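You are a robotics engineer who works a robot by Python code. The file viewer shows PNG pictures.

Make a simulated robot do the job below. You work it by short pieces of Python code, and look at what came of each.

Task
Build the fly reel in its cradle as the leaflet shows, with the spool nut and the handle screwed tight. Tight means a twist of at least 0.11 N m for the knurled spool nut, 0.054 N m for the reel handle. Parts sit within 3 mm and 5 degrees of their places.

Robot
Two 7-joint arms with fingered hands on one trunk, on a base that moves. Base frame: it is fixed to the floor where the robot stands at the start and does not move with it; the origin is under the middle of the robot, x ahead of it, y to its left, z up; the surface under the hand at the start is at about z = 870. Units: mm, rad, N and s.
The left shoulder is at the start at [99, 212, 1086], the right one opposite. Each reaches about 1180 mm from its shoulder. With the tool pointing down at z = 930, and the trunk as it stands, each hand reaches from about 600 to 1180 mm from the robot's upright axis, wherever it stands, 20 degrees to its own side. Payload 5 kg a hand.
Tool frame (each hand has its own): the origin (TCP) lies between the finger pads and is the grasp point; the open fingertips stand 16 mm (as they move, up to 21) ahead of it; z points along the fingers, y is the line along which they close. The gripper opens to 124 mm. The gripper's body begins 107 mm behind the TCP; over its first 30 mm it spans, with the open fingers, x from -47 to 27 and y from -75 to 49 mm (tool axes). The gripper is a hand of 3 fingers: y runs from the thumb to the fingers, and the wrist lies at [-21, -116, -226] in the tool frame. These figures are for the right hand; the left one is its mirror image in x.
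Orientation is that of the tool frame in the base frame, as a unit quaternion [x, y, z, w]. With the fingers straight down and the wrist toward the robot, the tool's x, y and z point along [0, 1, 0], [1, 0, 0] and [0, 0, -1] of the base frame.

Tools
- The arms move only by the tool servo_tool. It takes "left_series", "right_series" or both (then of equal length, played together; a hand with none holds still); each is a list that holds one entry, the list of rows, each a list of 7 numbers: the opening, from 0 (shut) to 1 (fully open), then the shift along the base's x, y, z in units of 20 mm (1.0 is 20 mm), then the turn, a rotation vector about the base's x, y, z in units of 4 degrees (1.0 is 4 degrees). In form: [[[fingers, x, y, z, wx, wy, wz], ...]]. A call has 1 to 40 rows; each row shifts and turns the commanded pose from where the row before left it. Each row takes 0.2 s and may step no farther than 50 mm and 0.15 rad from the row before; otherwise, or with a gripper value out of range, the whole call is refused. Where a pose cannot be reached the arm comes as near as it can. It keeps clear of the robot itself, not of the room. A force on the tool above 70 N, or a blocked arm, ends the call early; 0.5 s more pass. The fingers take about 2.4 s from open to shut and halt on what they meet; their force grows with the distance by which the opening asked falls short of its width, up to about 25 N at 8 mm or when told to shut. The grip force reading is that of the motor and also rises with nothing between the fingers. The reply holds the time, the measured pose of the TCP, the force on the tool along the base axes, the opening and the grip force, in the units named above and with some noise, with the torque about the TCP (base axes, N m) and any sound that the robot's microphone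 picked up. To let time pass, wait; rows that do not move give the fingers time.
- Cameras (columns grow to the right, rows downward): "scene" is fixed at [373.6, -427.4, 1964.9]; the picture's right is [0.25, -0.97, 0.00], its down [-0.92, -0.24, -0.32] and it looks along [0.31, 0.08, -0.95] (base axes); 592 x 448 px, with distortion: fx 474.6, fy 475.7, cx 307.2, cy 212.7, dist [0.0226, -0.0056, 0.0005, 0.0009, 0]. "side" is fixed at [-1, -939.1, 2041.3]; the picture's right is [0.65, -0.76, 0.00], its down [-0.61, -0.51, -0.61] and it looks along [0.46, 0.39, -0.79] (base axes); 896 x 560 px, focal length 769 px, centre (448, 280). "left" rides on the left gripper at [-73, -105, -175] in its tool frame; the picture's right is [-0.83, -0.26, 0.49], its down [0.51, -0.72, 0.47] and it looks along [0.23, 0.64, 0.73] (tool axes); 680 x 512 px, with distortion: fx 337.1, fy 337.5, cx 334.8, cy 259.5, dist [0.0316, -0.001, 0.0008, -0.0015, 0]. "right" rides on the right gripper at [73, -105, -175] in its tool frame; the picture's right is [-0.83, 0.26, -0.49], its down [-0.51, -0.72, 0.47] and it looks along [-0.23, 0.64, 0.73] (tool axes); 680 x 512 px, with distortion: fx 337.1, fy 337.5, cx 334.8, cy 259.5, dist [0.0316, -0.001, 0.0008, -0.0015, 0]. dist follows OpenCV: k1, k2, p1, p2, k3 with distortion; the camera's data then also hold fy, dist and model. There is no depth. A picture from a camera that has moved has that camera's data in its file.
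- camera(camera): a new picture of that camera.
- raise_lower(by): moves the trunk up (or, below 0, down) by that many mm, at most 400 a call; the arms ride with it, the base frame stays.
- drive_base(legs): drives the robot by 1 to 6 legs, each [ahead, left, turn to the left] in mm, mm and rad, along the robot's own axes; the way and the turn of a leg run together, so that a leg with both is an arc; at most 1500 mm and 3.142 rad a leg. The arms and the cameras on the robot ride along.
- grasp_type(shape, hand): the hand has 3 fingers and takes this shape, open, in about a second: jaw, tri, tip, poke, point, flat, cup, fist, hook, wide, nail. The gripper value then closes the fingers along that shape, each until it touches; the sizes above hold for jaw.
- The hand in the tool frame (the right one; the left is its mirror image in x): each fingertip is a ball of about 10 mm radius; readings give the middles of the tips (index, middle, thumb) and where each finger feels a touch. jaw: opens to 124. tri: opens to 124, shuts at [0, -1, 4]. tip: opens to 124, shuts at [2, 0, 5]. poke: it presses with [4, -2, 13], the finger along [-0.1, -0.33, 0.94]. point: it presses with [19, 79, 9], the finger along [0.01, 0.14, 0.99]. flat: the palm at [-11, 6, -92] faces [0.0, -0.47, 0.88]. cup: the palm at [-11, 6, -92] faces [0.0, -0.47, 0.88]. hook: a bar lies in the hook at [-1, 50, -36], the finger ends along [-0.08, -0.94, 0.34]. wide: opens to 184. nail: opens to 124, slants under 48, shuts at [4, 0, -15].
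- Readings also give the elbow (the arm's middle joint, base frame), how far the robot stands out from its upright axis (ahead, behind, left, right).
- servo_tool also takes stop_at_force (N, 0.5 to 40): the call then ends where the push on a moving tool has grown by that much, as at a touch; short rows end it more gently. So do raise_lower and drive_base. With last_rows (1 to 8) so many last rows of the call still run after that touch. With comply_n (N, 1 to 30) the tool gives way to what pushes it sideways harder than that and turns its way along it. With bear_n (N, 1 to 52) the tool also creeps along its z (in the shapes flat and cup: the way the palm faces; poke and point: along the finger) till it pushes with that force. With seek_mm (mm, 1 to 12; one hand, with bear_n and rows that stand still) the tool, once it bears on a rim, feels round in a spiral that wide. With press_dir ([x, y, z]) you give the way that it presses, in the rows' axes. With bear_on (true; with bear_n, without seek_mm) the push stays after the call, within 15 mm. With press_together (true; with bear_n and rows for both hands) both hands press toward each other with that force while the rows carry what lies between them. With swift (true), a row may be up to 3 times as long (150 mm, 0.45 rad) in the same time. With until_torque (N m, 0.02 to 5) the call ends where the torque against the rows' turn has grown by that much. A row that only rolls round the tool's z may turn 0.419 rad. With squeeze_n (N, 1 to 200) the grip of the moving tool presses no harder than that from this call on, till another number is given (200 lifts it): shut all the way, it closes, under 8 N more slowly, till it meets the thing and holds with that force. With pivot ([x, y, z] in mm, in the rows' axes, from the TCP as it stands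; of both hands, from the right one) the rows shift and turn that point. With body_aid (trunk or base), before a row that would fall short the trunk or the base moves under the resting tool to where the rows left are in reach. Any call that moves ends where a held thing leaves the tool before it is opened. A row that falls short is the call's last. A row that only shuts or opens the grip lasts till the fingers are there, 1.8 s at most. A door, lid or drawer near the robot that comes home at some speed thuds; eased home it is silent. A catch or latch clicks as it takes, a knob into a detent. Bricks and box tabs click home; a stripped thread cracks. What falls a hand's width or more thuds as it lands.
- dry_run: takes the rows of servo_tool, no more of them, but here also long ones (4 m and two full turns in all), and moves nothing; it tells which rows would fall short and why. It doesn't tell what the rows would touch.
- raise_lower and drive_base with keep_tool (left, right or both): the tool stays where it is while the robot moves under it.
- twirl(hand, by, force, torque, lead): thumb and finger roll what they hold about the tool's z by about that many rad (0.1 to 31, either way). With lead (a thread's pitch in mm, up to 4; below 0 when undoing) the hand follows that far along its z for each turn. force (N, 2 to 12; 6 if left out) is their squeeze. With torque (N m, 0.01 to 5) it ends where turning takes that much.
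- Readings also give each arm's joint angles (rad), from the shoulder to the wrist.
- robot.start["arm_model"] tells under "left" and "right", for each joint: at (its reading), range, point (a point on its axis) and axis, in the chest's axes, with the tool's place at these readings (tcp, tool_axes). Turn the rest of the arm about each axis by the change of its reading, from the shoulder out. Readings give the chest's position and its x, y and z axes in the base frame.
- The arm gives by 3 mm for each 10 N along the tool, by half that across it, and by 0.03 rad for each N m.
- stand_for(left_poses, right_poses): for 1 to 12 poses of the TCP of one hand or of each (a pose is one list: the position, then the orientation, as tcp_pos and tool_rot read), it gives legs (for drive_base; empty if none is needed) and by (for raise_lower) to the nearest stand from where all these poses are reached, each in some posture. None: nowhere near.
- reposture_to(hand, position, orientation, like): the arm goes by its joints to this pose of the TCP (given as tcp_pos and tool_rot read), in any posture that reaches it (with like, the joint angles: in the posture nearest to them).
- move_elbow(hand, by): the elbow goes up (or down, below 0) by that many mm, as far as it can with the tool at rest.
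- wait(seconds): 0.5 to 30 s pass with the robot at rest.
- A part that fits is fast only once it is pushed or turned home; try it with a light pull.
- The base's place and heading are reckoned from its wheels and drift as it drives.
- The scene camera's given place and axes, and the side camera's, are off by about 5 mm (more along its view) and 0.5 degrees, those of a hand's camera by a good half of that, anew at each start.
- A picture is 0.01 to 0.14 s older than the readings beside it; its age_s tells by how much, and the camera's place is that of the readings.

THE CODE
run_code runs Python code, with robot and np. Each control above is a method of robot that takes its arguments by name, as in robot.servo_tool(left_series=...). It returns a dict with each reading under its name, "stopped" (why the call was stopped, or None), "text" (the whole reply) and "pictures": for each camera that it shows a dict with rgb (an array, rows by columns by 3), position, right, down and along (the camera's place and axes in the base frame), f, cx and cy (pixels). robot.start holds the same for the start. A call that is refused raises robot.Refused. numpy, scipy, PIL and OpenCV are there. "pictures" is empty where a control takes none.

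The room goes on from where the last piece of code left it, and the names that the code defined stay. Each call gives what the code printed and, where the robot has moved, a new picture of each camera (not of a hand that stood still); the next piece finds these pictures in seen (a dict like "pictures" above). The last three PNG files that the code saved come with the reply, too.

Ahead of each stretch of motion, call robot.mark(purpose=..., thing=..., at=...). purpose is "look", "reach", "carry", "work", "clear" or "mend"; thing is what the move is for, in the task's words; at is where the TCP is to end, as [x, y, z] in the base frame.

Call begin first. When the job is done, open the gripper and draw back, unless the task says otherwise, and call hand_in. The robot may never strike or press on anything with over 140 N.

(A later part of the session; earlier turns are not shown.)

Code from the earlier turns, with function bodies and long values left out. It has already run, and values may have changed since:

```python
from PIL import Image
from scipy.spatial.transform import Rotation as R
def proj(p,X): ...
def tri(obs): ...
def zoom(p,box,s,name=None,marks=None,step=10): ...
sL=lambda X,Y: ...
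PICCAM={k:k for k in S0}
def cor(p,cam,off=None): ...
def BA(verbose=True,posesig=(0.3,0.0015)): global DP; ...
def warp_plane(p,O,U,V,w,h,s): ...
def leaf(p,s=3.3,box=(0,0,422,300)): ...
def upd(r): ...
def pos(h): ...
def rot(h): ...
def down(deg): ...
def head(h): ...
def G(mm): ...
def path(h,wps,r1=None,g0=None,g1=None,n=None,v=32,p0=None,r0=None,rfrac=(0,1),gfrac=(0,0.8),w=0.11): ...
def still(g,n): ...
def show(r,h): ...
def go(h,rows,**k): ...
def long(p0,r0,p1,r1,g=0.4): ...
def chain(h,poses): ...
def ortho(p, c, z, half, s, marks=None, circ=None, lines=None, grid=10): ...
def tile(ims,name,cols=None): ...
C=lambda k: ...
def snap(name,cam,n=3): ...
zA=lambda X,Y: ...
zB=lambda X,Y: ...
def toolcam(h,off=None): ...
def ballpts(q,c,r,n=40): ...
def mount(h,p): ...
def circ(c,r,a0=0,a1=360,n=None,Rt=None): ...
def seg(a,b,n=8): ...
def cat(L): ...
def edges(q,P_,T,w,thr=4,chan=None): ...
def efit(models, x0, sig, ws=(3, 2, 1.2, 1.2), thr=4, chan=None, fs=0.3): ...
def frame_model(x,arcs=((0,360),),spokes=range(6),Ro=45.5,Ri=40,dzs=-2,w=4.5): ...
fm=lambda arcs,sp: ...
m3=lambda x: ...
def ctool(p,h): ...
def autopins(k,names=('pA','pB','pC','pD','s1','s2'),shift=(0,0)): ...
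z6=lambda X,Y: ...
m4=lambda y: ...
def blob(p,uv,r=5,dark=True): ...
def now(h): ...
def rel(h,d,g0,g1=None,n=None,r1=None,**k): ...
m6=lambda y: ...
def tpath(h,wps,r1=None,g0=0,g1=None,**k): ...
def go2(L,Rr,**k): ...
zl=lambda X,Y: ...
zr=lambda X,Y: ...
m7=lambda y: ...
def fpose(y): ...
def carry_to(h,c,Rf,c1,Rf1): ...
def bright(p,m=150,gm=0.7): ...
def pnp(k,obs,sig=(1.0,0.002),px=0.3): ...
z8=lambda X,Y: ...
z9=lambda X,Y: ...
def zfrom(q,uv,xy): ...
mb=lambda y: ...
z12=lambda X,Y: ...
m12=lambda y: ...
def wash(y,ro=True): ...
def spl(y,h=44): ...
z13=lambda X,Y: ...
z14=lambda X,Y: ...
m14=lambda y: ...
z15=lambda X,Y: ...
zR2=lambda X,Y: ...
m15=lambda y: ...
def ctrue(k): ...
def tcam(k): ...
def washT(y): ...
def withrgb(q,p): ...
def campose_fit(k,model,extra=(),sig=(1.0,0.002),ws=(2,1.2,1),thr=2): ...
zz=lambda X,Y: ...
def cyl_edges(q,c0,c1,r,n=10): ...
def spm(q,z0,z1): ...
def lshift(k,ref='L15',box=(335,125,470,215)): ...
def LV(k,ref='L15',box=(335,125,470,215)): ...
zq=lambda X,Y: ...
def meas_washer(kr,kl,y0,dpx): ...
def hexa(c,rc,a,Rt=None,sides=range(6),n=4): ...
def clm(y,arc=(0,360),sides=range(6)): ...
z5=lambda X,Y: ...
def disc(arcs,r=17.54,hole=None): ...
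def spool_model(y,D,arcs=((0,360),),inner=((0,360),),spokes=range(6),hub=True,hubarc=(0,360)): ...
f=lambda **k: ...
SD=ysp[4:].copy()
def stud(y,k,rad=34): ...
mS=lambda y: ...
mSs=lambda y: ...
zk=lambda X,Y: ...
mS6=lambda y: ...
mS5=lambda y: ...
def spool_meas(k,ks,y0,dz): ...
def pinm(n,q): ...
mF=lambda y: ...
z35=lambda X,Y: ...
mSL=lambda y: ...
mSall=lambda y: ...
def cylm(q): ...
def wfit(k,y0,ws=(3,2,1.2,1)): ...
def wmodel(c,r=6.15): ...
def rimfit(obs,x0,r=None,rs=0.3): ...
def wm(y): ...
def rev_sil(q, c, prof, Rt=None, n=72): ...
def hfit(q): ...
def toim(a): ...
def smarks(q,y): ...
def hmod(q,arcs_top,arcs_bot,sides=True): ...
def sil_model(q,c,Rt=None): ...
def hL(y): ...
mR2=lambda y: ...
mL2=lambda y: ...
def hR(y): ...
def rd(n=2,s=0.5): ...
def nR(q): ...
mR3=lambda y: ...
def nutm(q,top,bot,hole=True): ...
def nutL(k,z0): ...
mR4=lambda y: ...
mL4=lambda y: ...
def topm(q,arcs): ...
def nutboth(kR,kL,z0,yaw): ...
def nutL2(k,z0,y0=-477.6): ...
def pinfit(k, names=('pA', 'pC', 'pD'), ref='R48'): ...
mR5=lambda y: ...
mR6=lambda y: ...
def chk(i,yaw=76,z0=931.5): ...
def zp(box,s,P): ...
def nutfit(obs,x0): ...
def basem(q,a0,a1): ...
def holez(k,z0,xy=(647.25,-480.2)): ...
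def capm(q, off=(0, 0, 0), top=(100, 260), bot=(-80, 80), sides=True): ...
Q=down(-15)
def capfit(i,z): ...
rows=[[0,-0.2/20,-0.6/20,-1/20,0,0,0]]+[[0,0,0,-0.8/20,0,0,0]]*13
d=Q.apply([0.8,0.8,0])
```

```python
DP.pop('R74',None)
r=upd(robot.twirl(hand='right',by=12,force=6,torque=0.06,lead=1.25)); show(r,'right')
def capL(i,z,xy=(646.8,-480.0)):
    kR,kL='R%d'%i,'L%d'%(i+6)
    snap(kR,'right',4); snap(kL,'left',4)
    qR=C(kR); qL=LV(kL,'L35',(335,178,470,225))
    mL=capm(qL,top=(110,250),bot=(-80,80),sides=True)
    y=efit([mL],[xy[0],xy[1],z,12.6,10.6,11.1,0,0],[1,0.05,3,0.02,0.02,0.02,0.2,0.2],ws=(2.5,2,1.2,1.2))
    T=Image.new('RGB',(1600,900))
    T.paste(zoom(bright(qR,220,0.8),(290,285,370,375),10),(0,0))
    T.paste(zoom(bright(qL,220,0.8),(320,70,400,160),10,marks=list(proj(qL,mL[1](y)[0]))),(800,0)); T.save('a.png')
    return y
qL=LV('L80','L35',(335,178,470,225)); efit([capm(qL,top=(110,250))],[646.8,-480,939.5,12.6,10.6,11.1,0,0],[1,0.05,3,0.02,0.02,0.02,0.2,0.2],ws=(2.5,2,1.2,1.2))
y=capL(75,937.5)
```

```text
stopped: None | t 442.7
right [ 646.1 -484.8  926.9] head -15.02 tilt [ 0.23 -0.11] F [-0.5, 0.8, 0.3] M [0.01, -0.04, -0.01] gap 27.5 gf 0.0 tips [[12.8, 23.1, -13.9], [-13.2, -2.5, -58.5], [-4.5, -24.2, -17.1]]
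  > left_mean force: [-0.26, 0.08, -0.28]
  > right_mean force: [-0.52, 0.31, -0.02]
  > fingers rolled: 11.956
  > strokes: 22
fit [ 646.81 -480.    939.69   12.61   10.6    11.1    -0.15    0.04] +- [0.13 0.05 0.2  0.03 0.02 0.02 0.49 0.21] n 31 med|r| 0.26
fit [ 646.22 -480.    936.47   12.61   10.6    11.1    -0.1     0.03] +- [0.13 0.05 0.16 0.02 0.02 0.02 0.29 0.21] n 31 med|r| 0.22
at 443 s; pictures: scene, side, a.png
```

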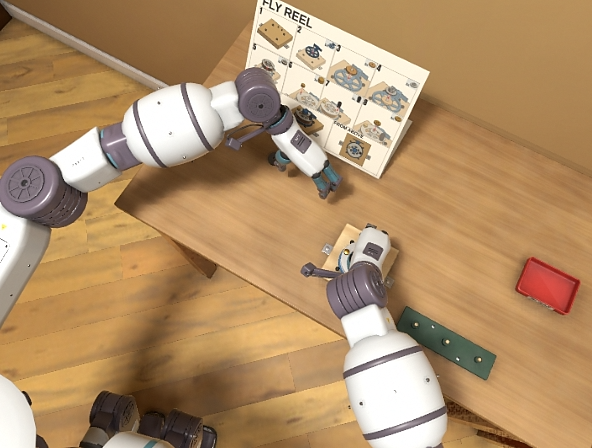

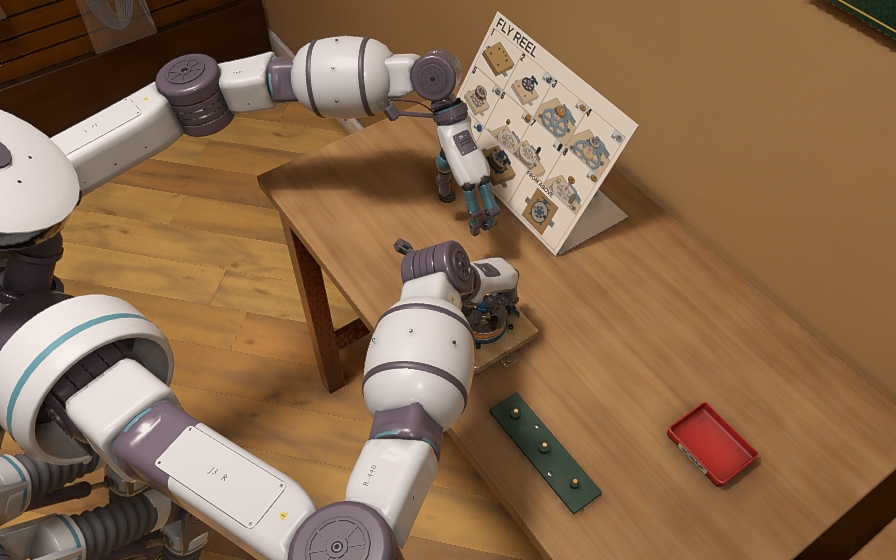

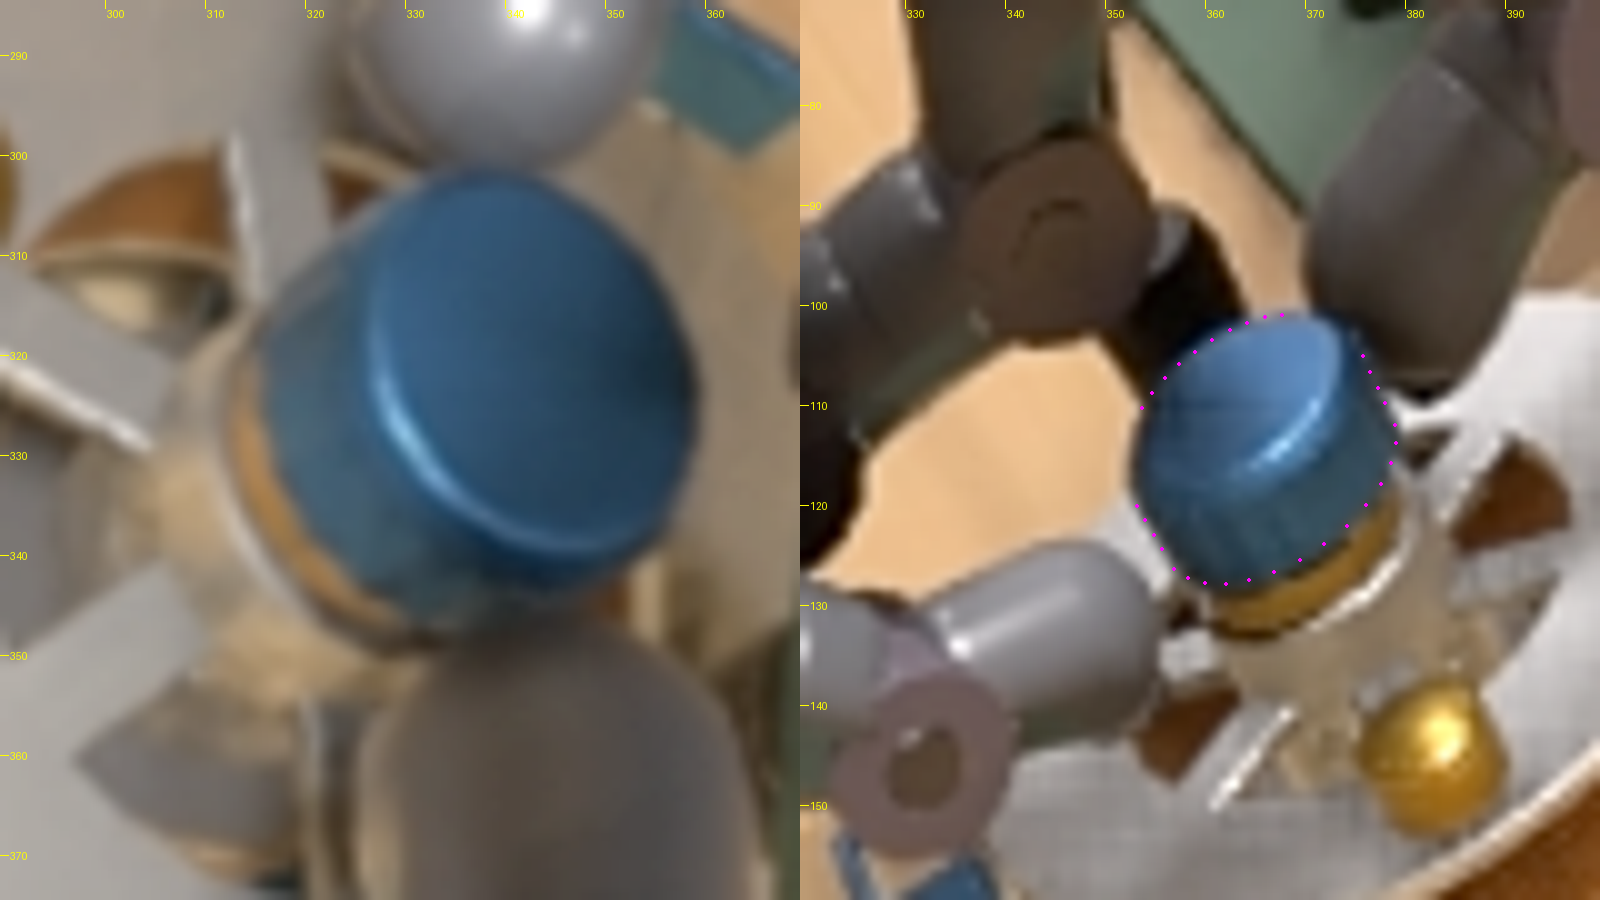

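```python
r=upd(robot.twirl(hand='right',by=10,force=7,torque=0.06,lead=1.25)); show(r,'right')
y=capL(76,936,(646.2,-479.2))
```

```text
stopped: the twist at the wrist rose to the torque asked for | t 455.8
right [ 646.2 -484.8  926.9] head -15.02 tilt [ 0.23 -0.11] F [0.7, 0.4, 1.3] M [0.0, 0.03, -0.01] gap 26.1 gf 0.1 tips [[5.7, 23.6, -13.9], [-12.0, -4.7, -59.0], [3.4, -24.7, -15.6]]
  > left_mean force: [-0.02, 0.03, 0.06]
  > right_mean force: [-0.05, -0.49, 0.07]
  > fingers rolled: 2.897
  > strokes: 5
  > stopped: the twist at the wrist rose to the torque asked for
fit [ 646.59 -479.2   936.31   12.61   10.6    11.1    -0.15    0.04] +- [0.13 0.05 0.17 0.03 0.02 0.02 0.44 0.21] n 32 med|r| 0.26
at 456 s; pictures: scene, side, a.png
```

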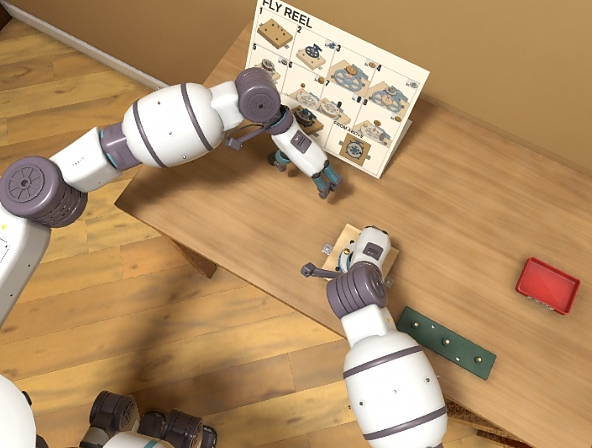

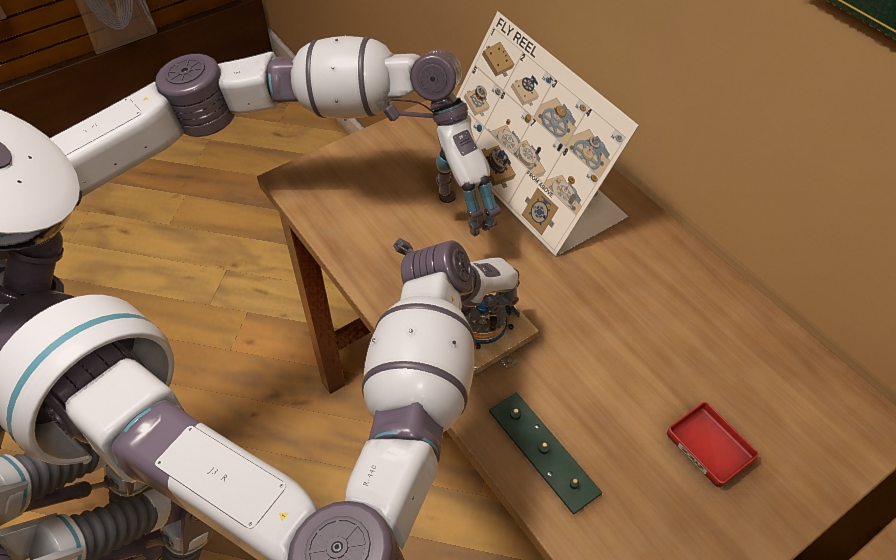

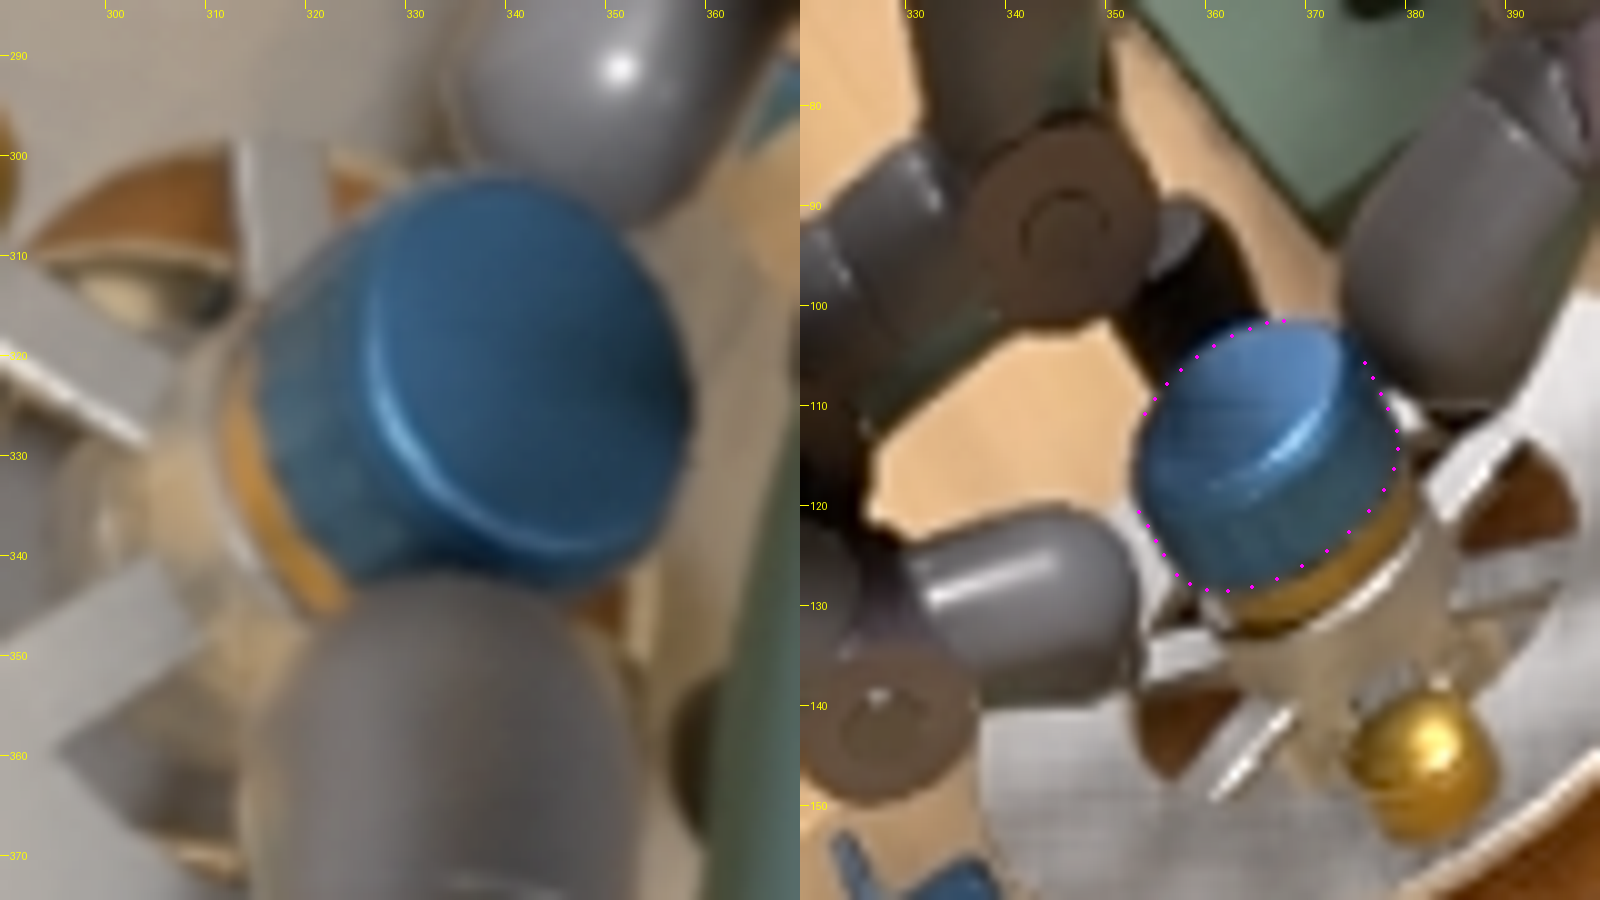

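```python
print(SD)
for k in ['L76','L81','L82']:
    qL=LV(k,'L35',(335,178,470,225))
    ys=efit([(qL,mSL)],[647,-479,921.7,74,0,0],[2,2,0.1,6,0.2,0.2],ws=(3,2,1.2,1.2))
ims=[zoom(bright(LV(k,'L35',(335,178,470,225)),220,0.8),(310,80,450,210),6) for k in ['L76','L82']]
T=Image.new('RGB',(1680,780)); T.paste(ims[0],(0,0)); T.paste(ims[1],(840,0)); T.save('a.png')
ims=[zoom(bright(C(k),220,0.8),(210,240,380,430),4.5) for k in ['R73','R76']]
T=Image.new('RGB',(1530,855)); T.paste(ims[0],(0,0)); T.paste(ims[1],(765,0)); T.save('b.png')
for k in ['R73','R76']:
    efit([(C(k),mR3)],[647,-479,921.7,74,0,0],[2,2,0.2,6,0.2,0.2],ws=(4,3,2,1.2))
```

```text
[42.38 24.68  8.81 12.12  4.26  3.42]
fit [ 647.3  -479.78  921.73   76.94   -0.36    0.04] +- [0.09 0.19 0.11 0.4  0.17 0.16] n 136 med|r| 0.25
fit [ 647.2  -477.83  921.7    71.39   -0.02    1.19] +- [0.09 0.17 0.1  0.38 0.18 0.24] n 120 med|r| 0.29
fit [ 646.95 -477.39  921.71   70.63   -0.08    0.23] +- [0.09 0.17 0.1  0.38 0.2  0.28] n 127 med|r| 0.30
fit [ 647.32 -480.3   921.63   77.43   -0.08   -0.  ] +- [0.12 0.11 0.23 0.28 0.25 0.2 ] n 56 med|r| 0.25
fit [ 647.07 -476.58  921.55   71.45   -0.06    0.05] +- [0.17 0.17 0.41 0.3  0.22 0.21] n 56 med|r| 0.28
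at 456 s; pictures: a.png, b.png
```

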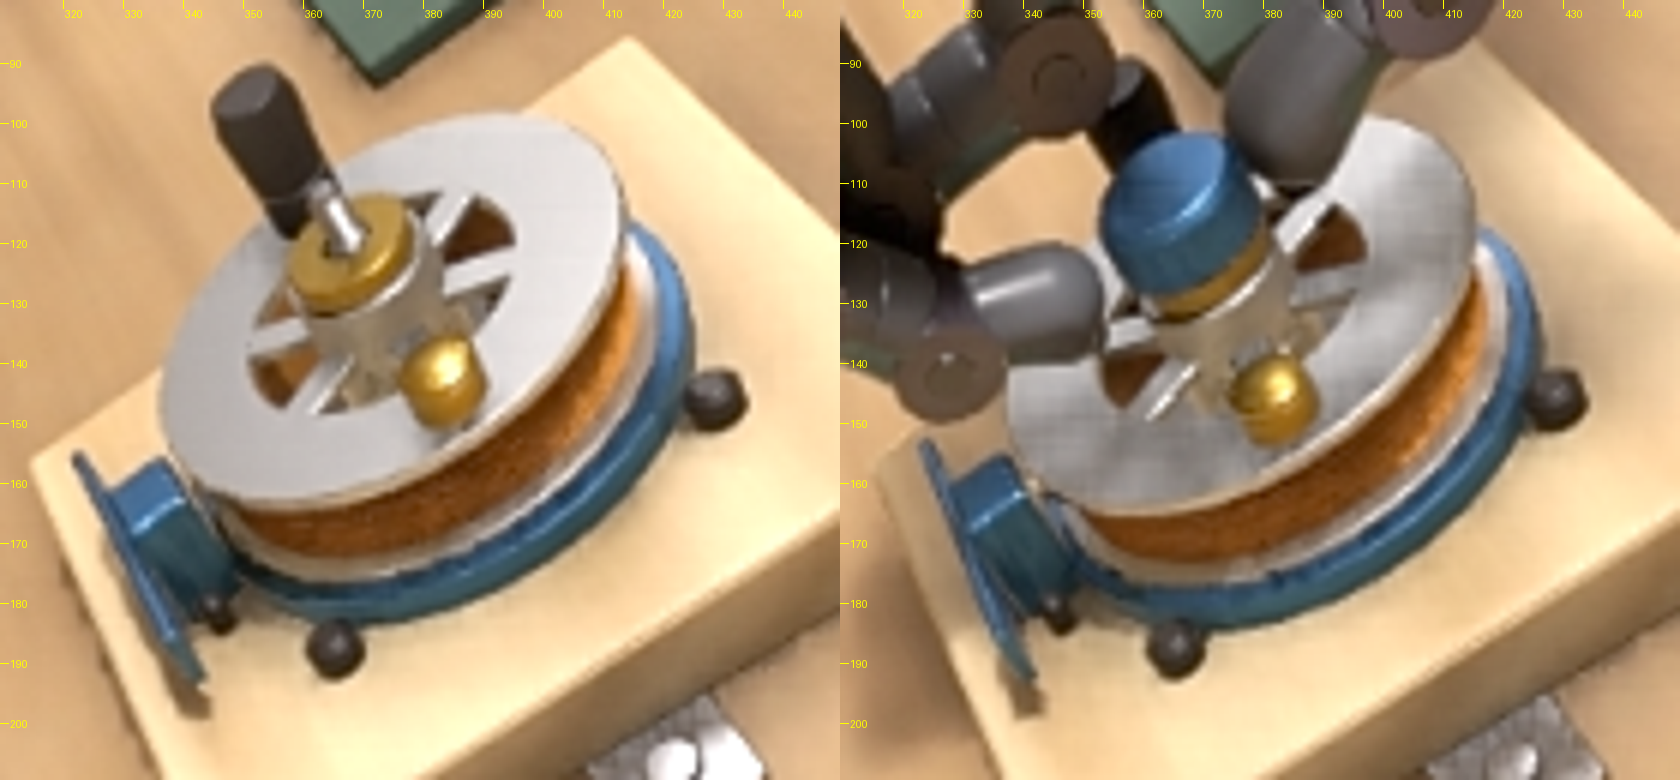

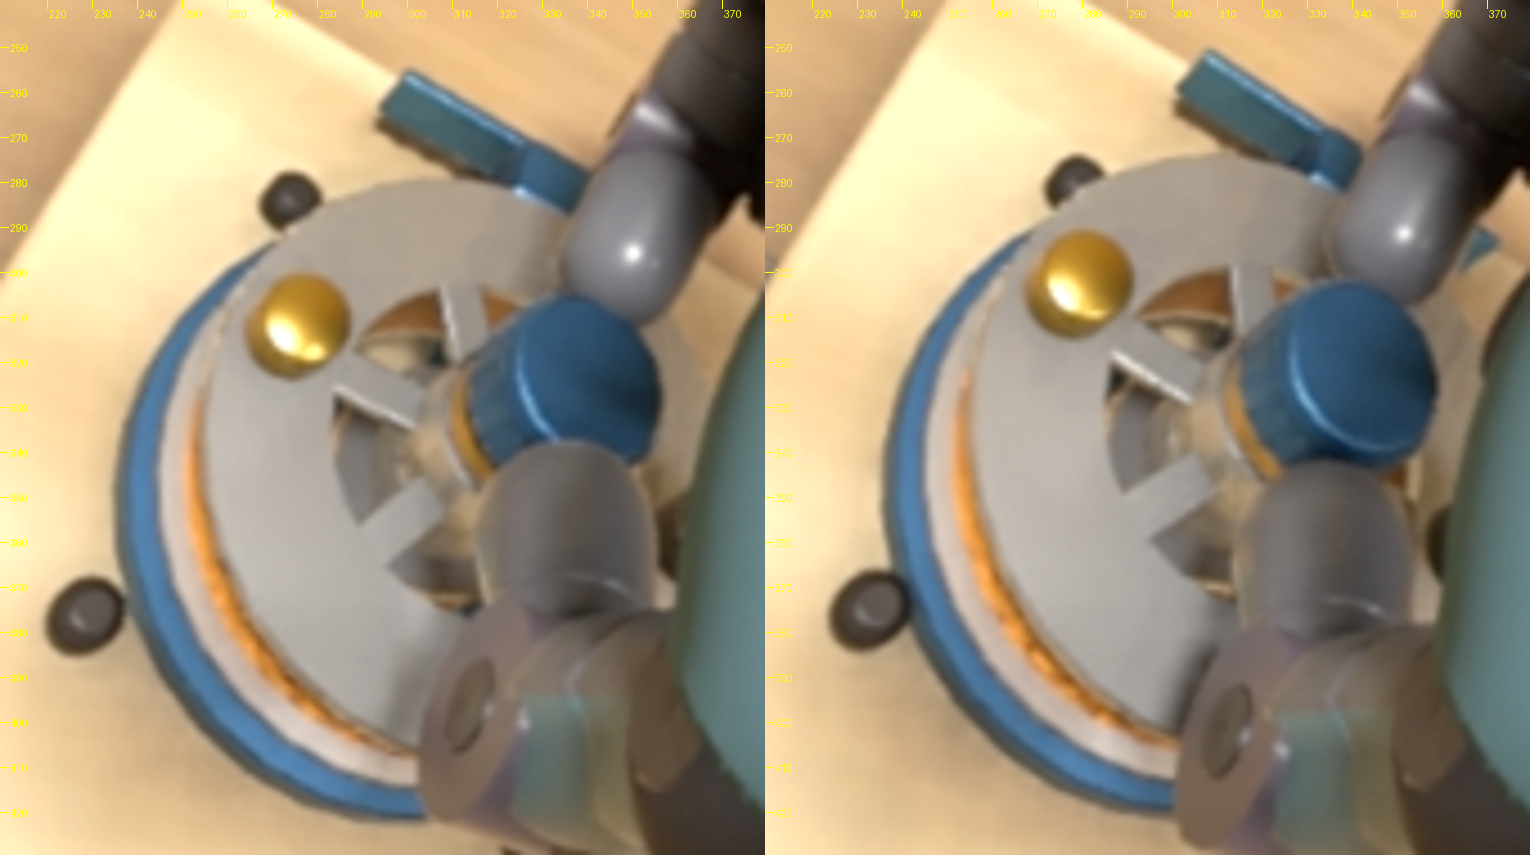

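```python
qt=C('R76'); t,Qt=ctrue('R76'); print(t)
c0=t+Qt.apply([5,-1.5,-7.9])
y=efit([capm(qt,top=(100,230),bot=(-80,0),sides=False)],list(c0)+[12.6,10.6,11.1,0,0],[2,2,0.3,0.05,0.05,0.05,0.2,0.2],ws=(3,2,1.2,1.2))
nt=Qt.inv().apply(y[:3]-t); print('in tool',nt)
F0,M0,x=rd(3); print('base',F0,M0)
```

```text
[ 647.4  -483.32  926.99]
fit [ 648.09 -477.64  935.11   12.63   10.61   11.13   -0.01   -0.01] +- [0.35 0.34 0.59 0.09 0.06 0.07 0.2  0.2 ] n 24 med|r| 0.12
in tool [ 5.67 -0.77 -8.13]
base [ 0.14 -0.16 -0.03] [-0.01  0.01 -0.02]
at 457 s; pictures: scene, side
```

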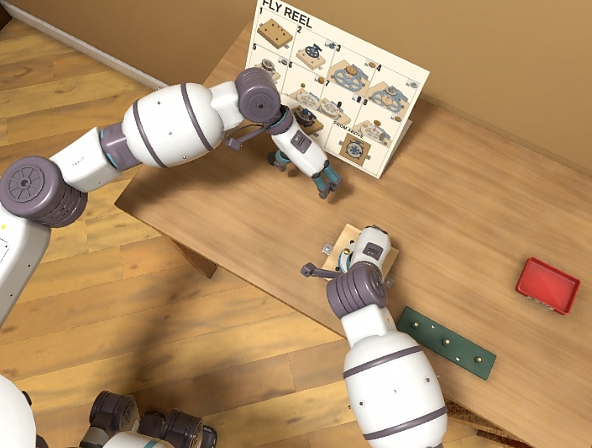

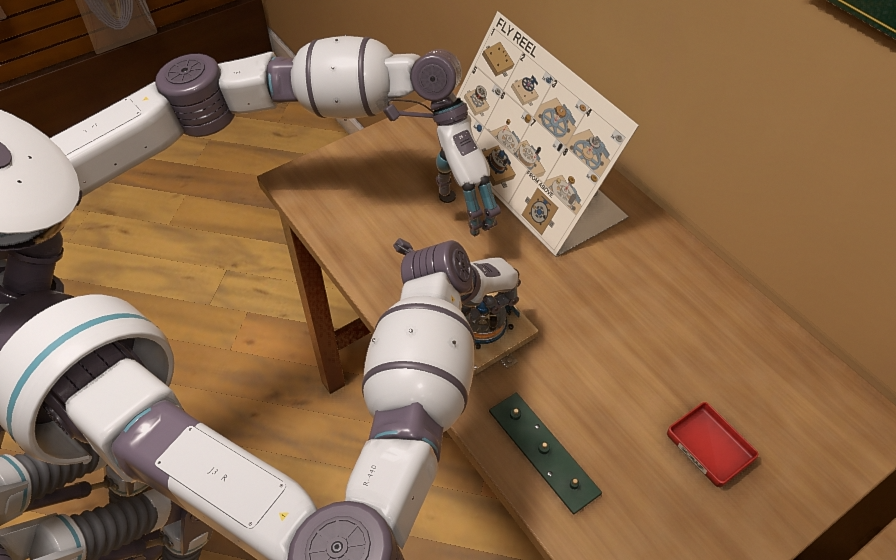

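```python
d=Qt.apply([1.2,0.7,0])
r=go('right',[[G(26),d[0]/20,d[1]/20,-1.5/20,0,0,0],[0,0,0,0,0,0,0]],squeeze_n=16)
NP=np.array([4.5,-1.6,0])
pv=rot('right').apply(NP); pv[2]=0
r=go('right',[[0,0,0,0,0,0,-1.5/4]]*34,until_torque=0.13,pivot=[float(v) for v in pv])
def tq(n=4):
    F,M,x=rd(n); rr=rot('right').apply(NP)/1000
    T=M[2]-np.cross(rr,F)[2]
    print('F',F,'M',M,'twist about nut %.3f'%T,'head %.1f'%head('right'),x.get('right_touch'),x['right_finger_gap'],x['right_fingertips']); return T
tq(5)
y=capL(77,936,(646.6,-478.8))
```

```text
stopped: None | t 459.0
right [ 646.9 -483.9  923.9] head -15.02 tilt [ 0.32 -0.04] F [-0.9, -1.3, 0.5] M [0.0, -0.04, -0.03] gap 17.1 gf 16.0 tips [[5.3, 15.7, -15.3], [-13.6, -4.3, -65.3], [2.9, -22.1, -17.3]]
  > right_touch: [[5.2, 11.2, -13.8], -, [3.1, -13.5, -15.7]]
  > right joints allow a turn about the tool's z of: [2.443, -3.665]
stopped: stopped in row 12 (right hand): the torque grew by the amount asked; the commanded pose is now the measured one | t 463.4
right [ 646.9 -483.4  924.6] head -31.44 tilt [0.46 0.12] F [0.4, -0.3, 1.9] M [0.03, -0.02, 0.11] gap 12.9 gf 15.9 tips [[6.3, 13.8, -14.1], [-13.5, -3.2, -71.1], [1.3, -21.1, -17.4]]
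  > right_touch: [[4.8, 8.4, -12.4], -, [3.1, -14.9, -13.0]]
  > right joints allow a turn about the tool's z of: [2.269, -4.014]
  > stopped in row 12 (right hand): the torque grew by the amount asked; the commanded pose is now the measured one
F [ 0.05 -0.15  0.49] M [ 0.02 -0.03  0.14] twist about nut 0.142 head -31.4 [[5.7, 9.4, -12.1], None, [4.1, -14.5, -12.4]] 12.7 [[6.3, 13.8, -14.1], [-13.5, -3.2, -71.1], [3.1, -20.3, -16.9]]
fit [ 646.6  -478.8   936.44   12.6    10.6    11.1    -0.11    0.03] +- [0.15 0.05 0.15 0.02 0.02 0.02 0.3  0.2 ] n 30 med|r| 0.31
at 466 s; pictures: scene, right, side, a.png
```

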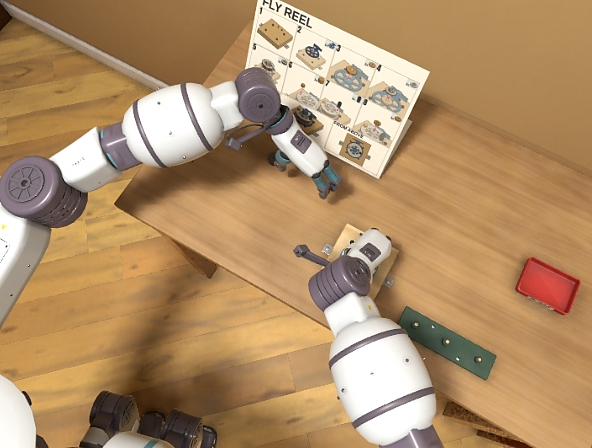

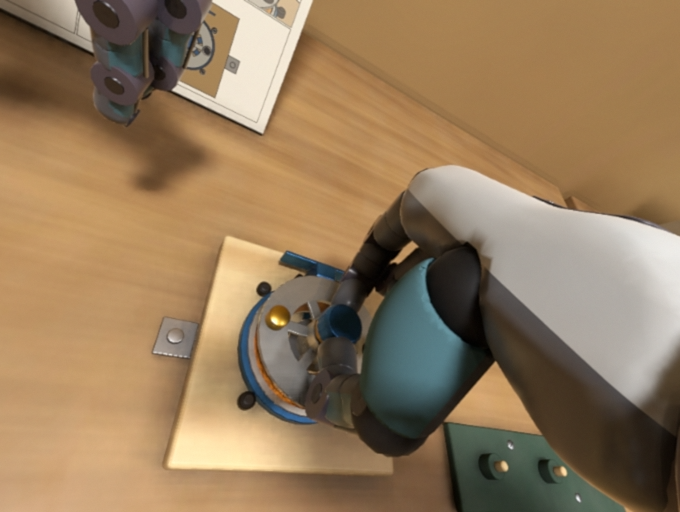

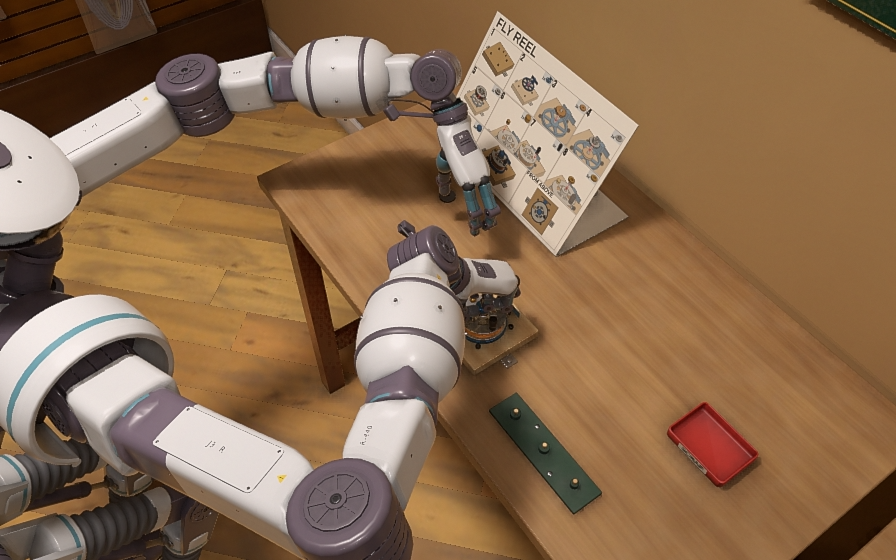

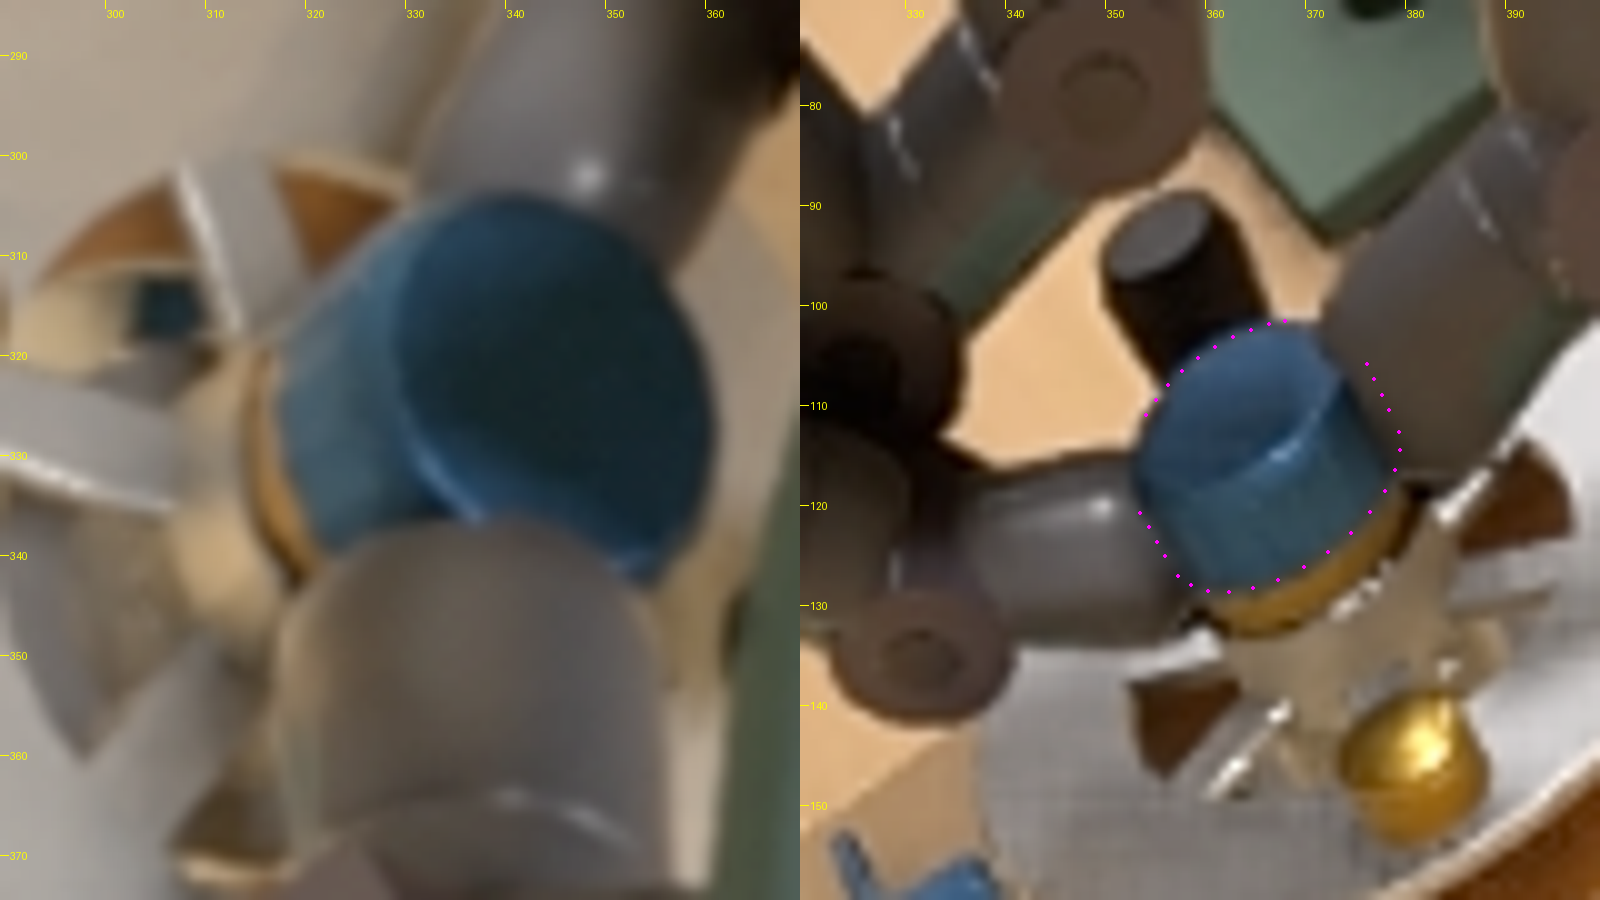

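```python
r=go('right',[[G(25),0,0,0,0,0,0],[G(25),0,0,3.2/20,0,0,0],[0,0,0,0,0,0,0]],squeeze_n=13)
NP=np.array([4.3,-2.0,0]); pv=rot('right').apply(NP); pv[2]=0
r=go('right',[[0,0,0,0,0,0,-1.2/4]]*24,until_torque=0.145,pivot=[float(v) for v in pv])
tq(5)
y=capL(78,936,(646.6,-478.8))
qL=LV('L84','L35',(335,178,470,225))
ys=efit([(qL,mSL)],[647,-478,921.7,71,0,0],[2,2,0.1,6,0.2,0.2],ws=(3,2,1.2,1.2))
```

```text
stopped: None | t 468.7
right [ 646.8 -483.2  927.8] head -31.69 tilt [ 0.47 -0.13] F [-1.1, -0.5, -0.2] M [-0.05, -0.05, 0.02] gap 17.1 gf 12.9 tips [[6.1, 17.4, -14.1], [-12.9, -5.2, -66.2], [2.4, -22.6, -15.5]]
  > right_touch: [[3.9, 9.8, -13.8], -, [3.8, -14.2, -17.4]]
  > right joints allow a turn about the tool's z of: [2.269, -4.014]
stopped: stopped in row 8 (right hand): the torque grew by the amount asked; the commanded pose is now the measured one | t 471.8
right [ 646.  -483.7  927.3] head -39.59 tilt [ 0.66 -0.07] F [-1.0, -1.6, 0.2] M [-0.03, -0.04, 0.11] gap 16.5 gf 13.3 tips [[6.1, 17.4, -14.1], [-12.9, -2.5, -70.9], [1.5, -23.1, -15.5]]
  > right_touch: [[5.9, 10.2, -14.3], -, [4.8, -15.3, -17.1]]
  > right joints allow a turn about the tool's z of: [2.094, -4.189]
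  > stopped in row 8 (right hand): the torque grew by the amount asked; the commanded pose is now the measured one
F [-1.28 -1.05 -0.04] M [ 0.01 -0.03  0.16] twist about nut 0.159 head -39.4 [[5.3, 10.4, -13.8], None, [5.8, -16.0, -15.6]] 16.9 [[6.1, 17.4, -14.1], [-12.9, -2.5, -70.9], [3.0, -22.7, -16.5]]
fit [ 647.5  -478.8   936.84   12.6    10.6    11.1    -0.11    0.06] +- [0.16 0.05 0.2  0.02 0.02 0.02 0.31 0.23] n 31 med|r| 0.47
fit [ 647.16 -478.06  921.7    69.35    0.01    0.04] +- [0.11 0.17 0.1  0.45 0.17 0.19] n 120 med|r| 0.35
at 474 s; pictures: scene, right, side, a.png
```

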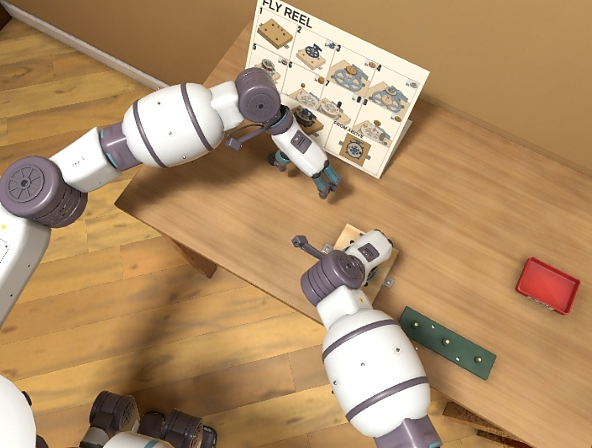

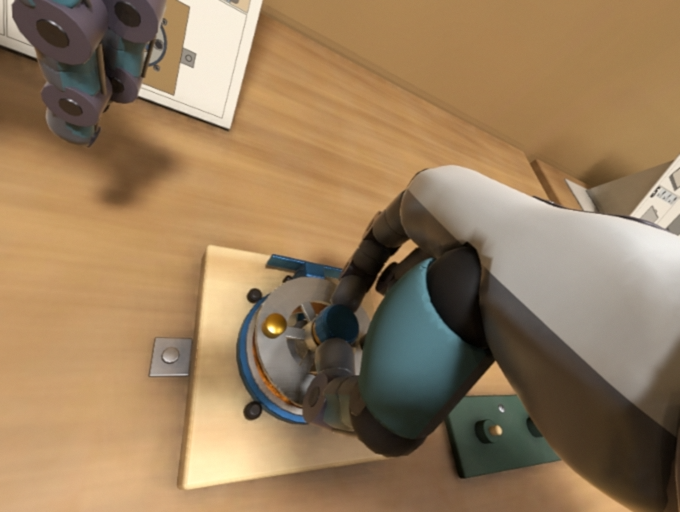

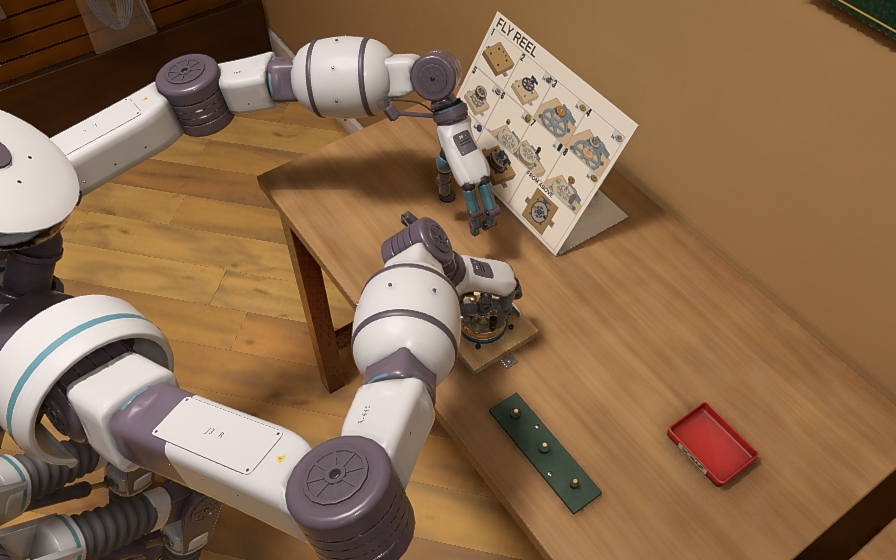

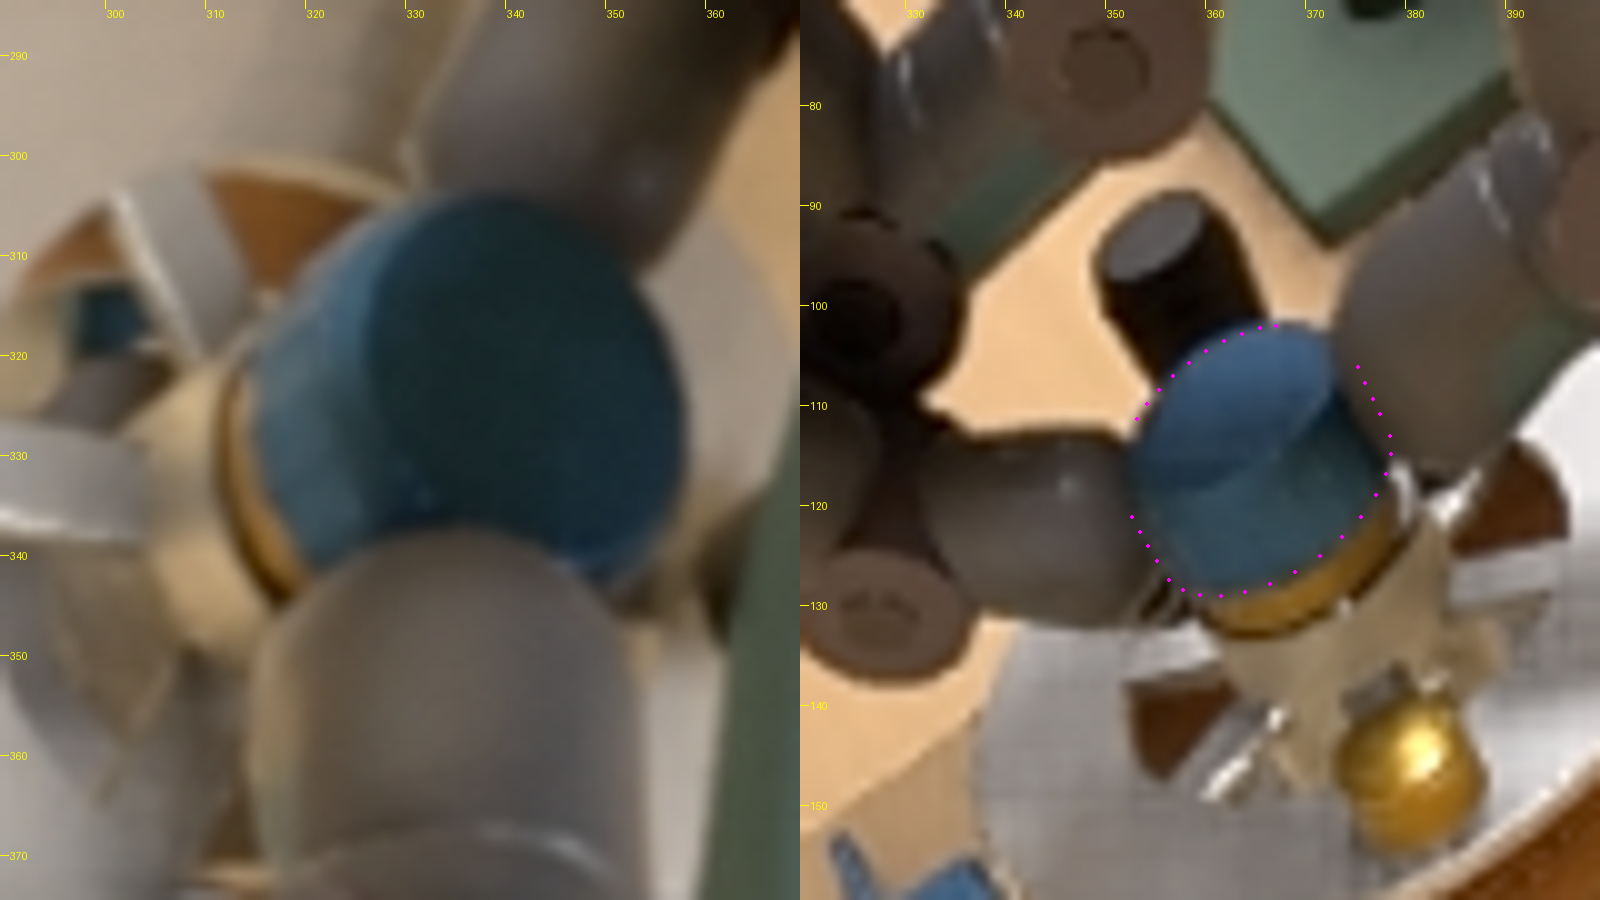

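```python
def footm(q,ul,zs=(910.3,),rs=(57.5,60.5)):
    def fn(y):
        Rt=R.from_euler('z',y[2],degrees=True); c=np.array([y[0],y[1],0])
        return cat([seg(c+Rt.apply([r_,ul[0],z]),c+Rt.apply([r_,ul[1],z]),10) for r_ in rs for z in zs])
    return fn
def footpts(y):
    Rt=R.from_euler('z',y[2],degrees=True); c=np.array([y[0],y[1],0])
    return np.array([c+Rt.apply([r_,u,z]) for r_ in(57.5,60.5) for u in(-30.5,30.5) for z in(910.3,)])
ims=[]
for k,yy in [('L76',[646.8,-479.8,-15]),('L84',[647,-478.3,-19])]:
    q=LV(k,'L35',(335,178,470,225)); ims.append(zoom(bright(q,220,0.8),(310,140,370,210),10,marks=list(proj(q,footpts(yy)))))
q=C('R78'); ims.append(zoom(bright(q,220,0.8),(240,230,350,310),5.4,marks=list(proj(q,footpts([647,-478.3,-19])))))
T=Image.new('RGB',(1800,700))
for i,im in enumerate(ims): T.paste(im,(600*i,0))
T.save('a.png')
```

```text
at 474 s; pictures: a.png
```

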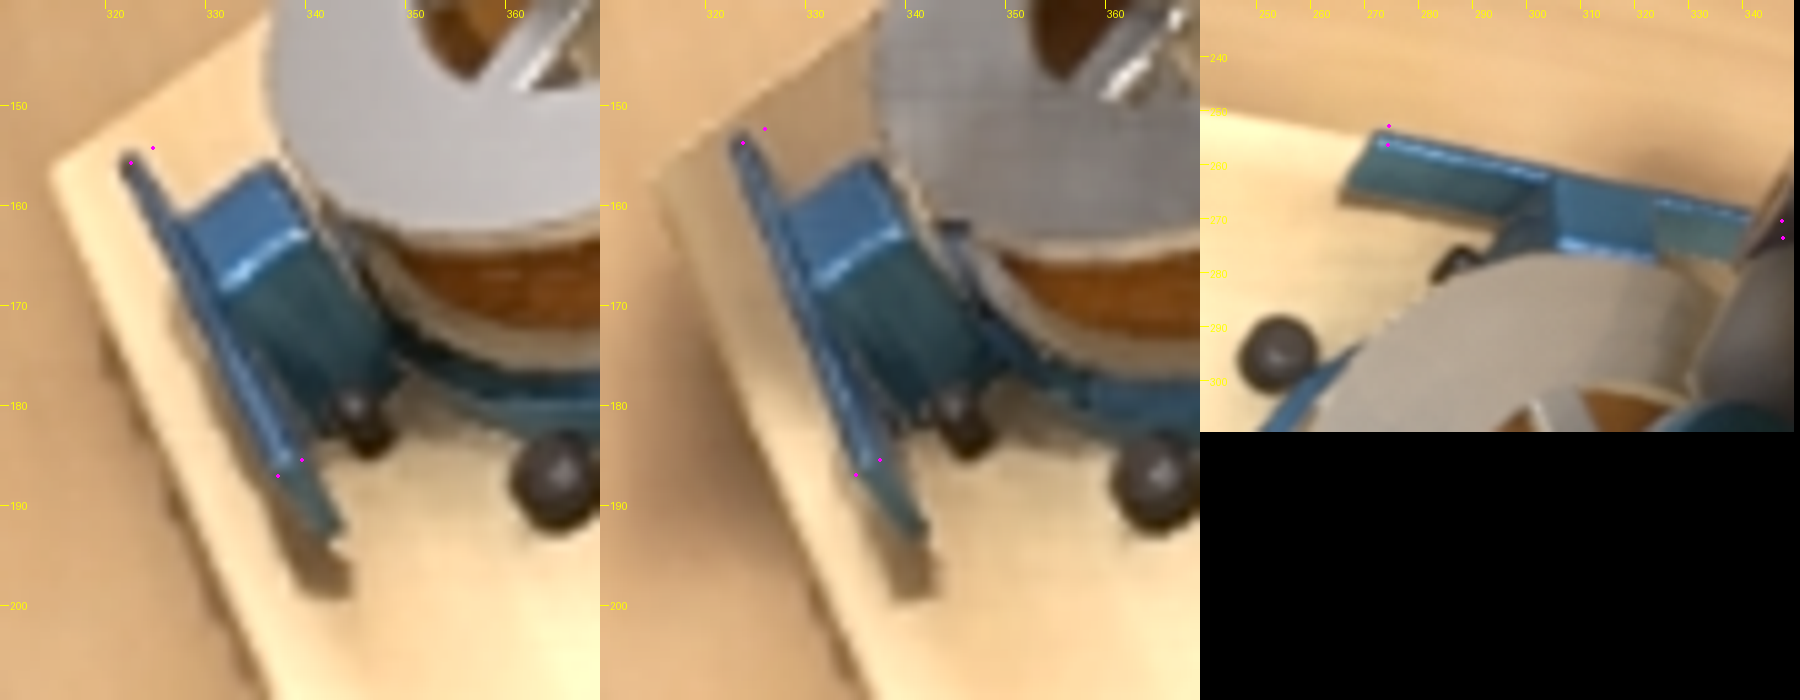

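```python
def fyaw(k):
    if PICCAM[k]=='left':
        q=LV(k,'L35',(335,178,470,225)); ul=(-27,27)
    else:
        q=C(k); ul=(-18,27)
    def fn(y):
        Rt=R.from_euler('z',y[1],degrees=True); c=np.array([647,-478.8,0])
        return seg(c+Rt.apply([y[0],ul[0],909.8]),c+Rt.apply([y[0],ul[1],909.8]),20)
    return efit([(q,fn)],[61,-17],[3,10],ws=(2,1.2,1.2))
for k in ['L76','L82','L84','R78']: print(k); fyaw(k)
```

```text
L76
fit [ 63.37 -18.1 ] +- [0.18 0.55] n 20 med|r| 0.47
L82
fit [ 61.41 -17.4 ] +- [0.09 0.3 ] n 20 med|r| 0.07
L84
fit [ 61.61 -17.4 ] +- [0.08 0.29] n 20 med|r| 0.05
R78
fit [ 60.74 -17.56] +- [0.09 0.31] n 20 med|r| 0.10
at 474 s; pictures: none, as the robot has not moved
```

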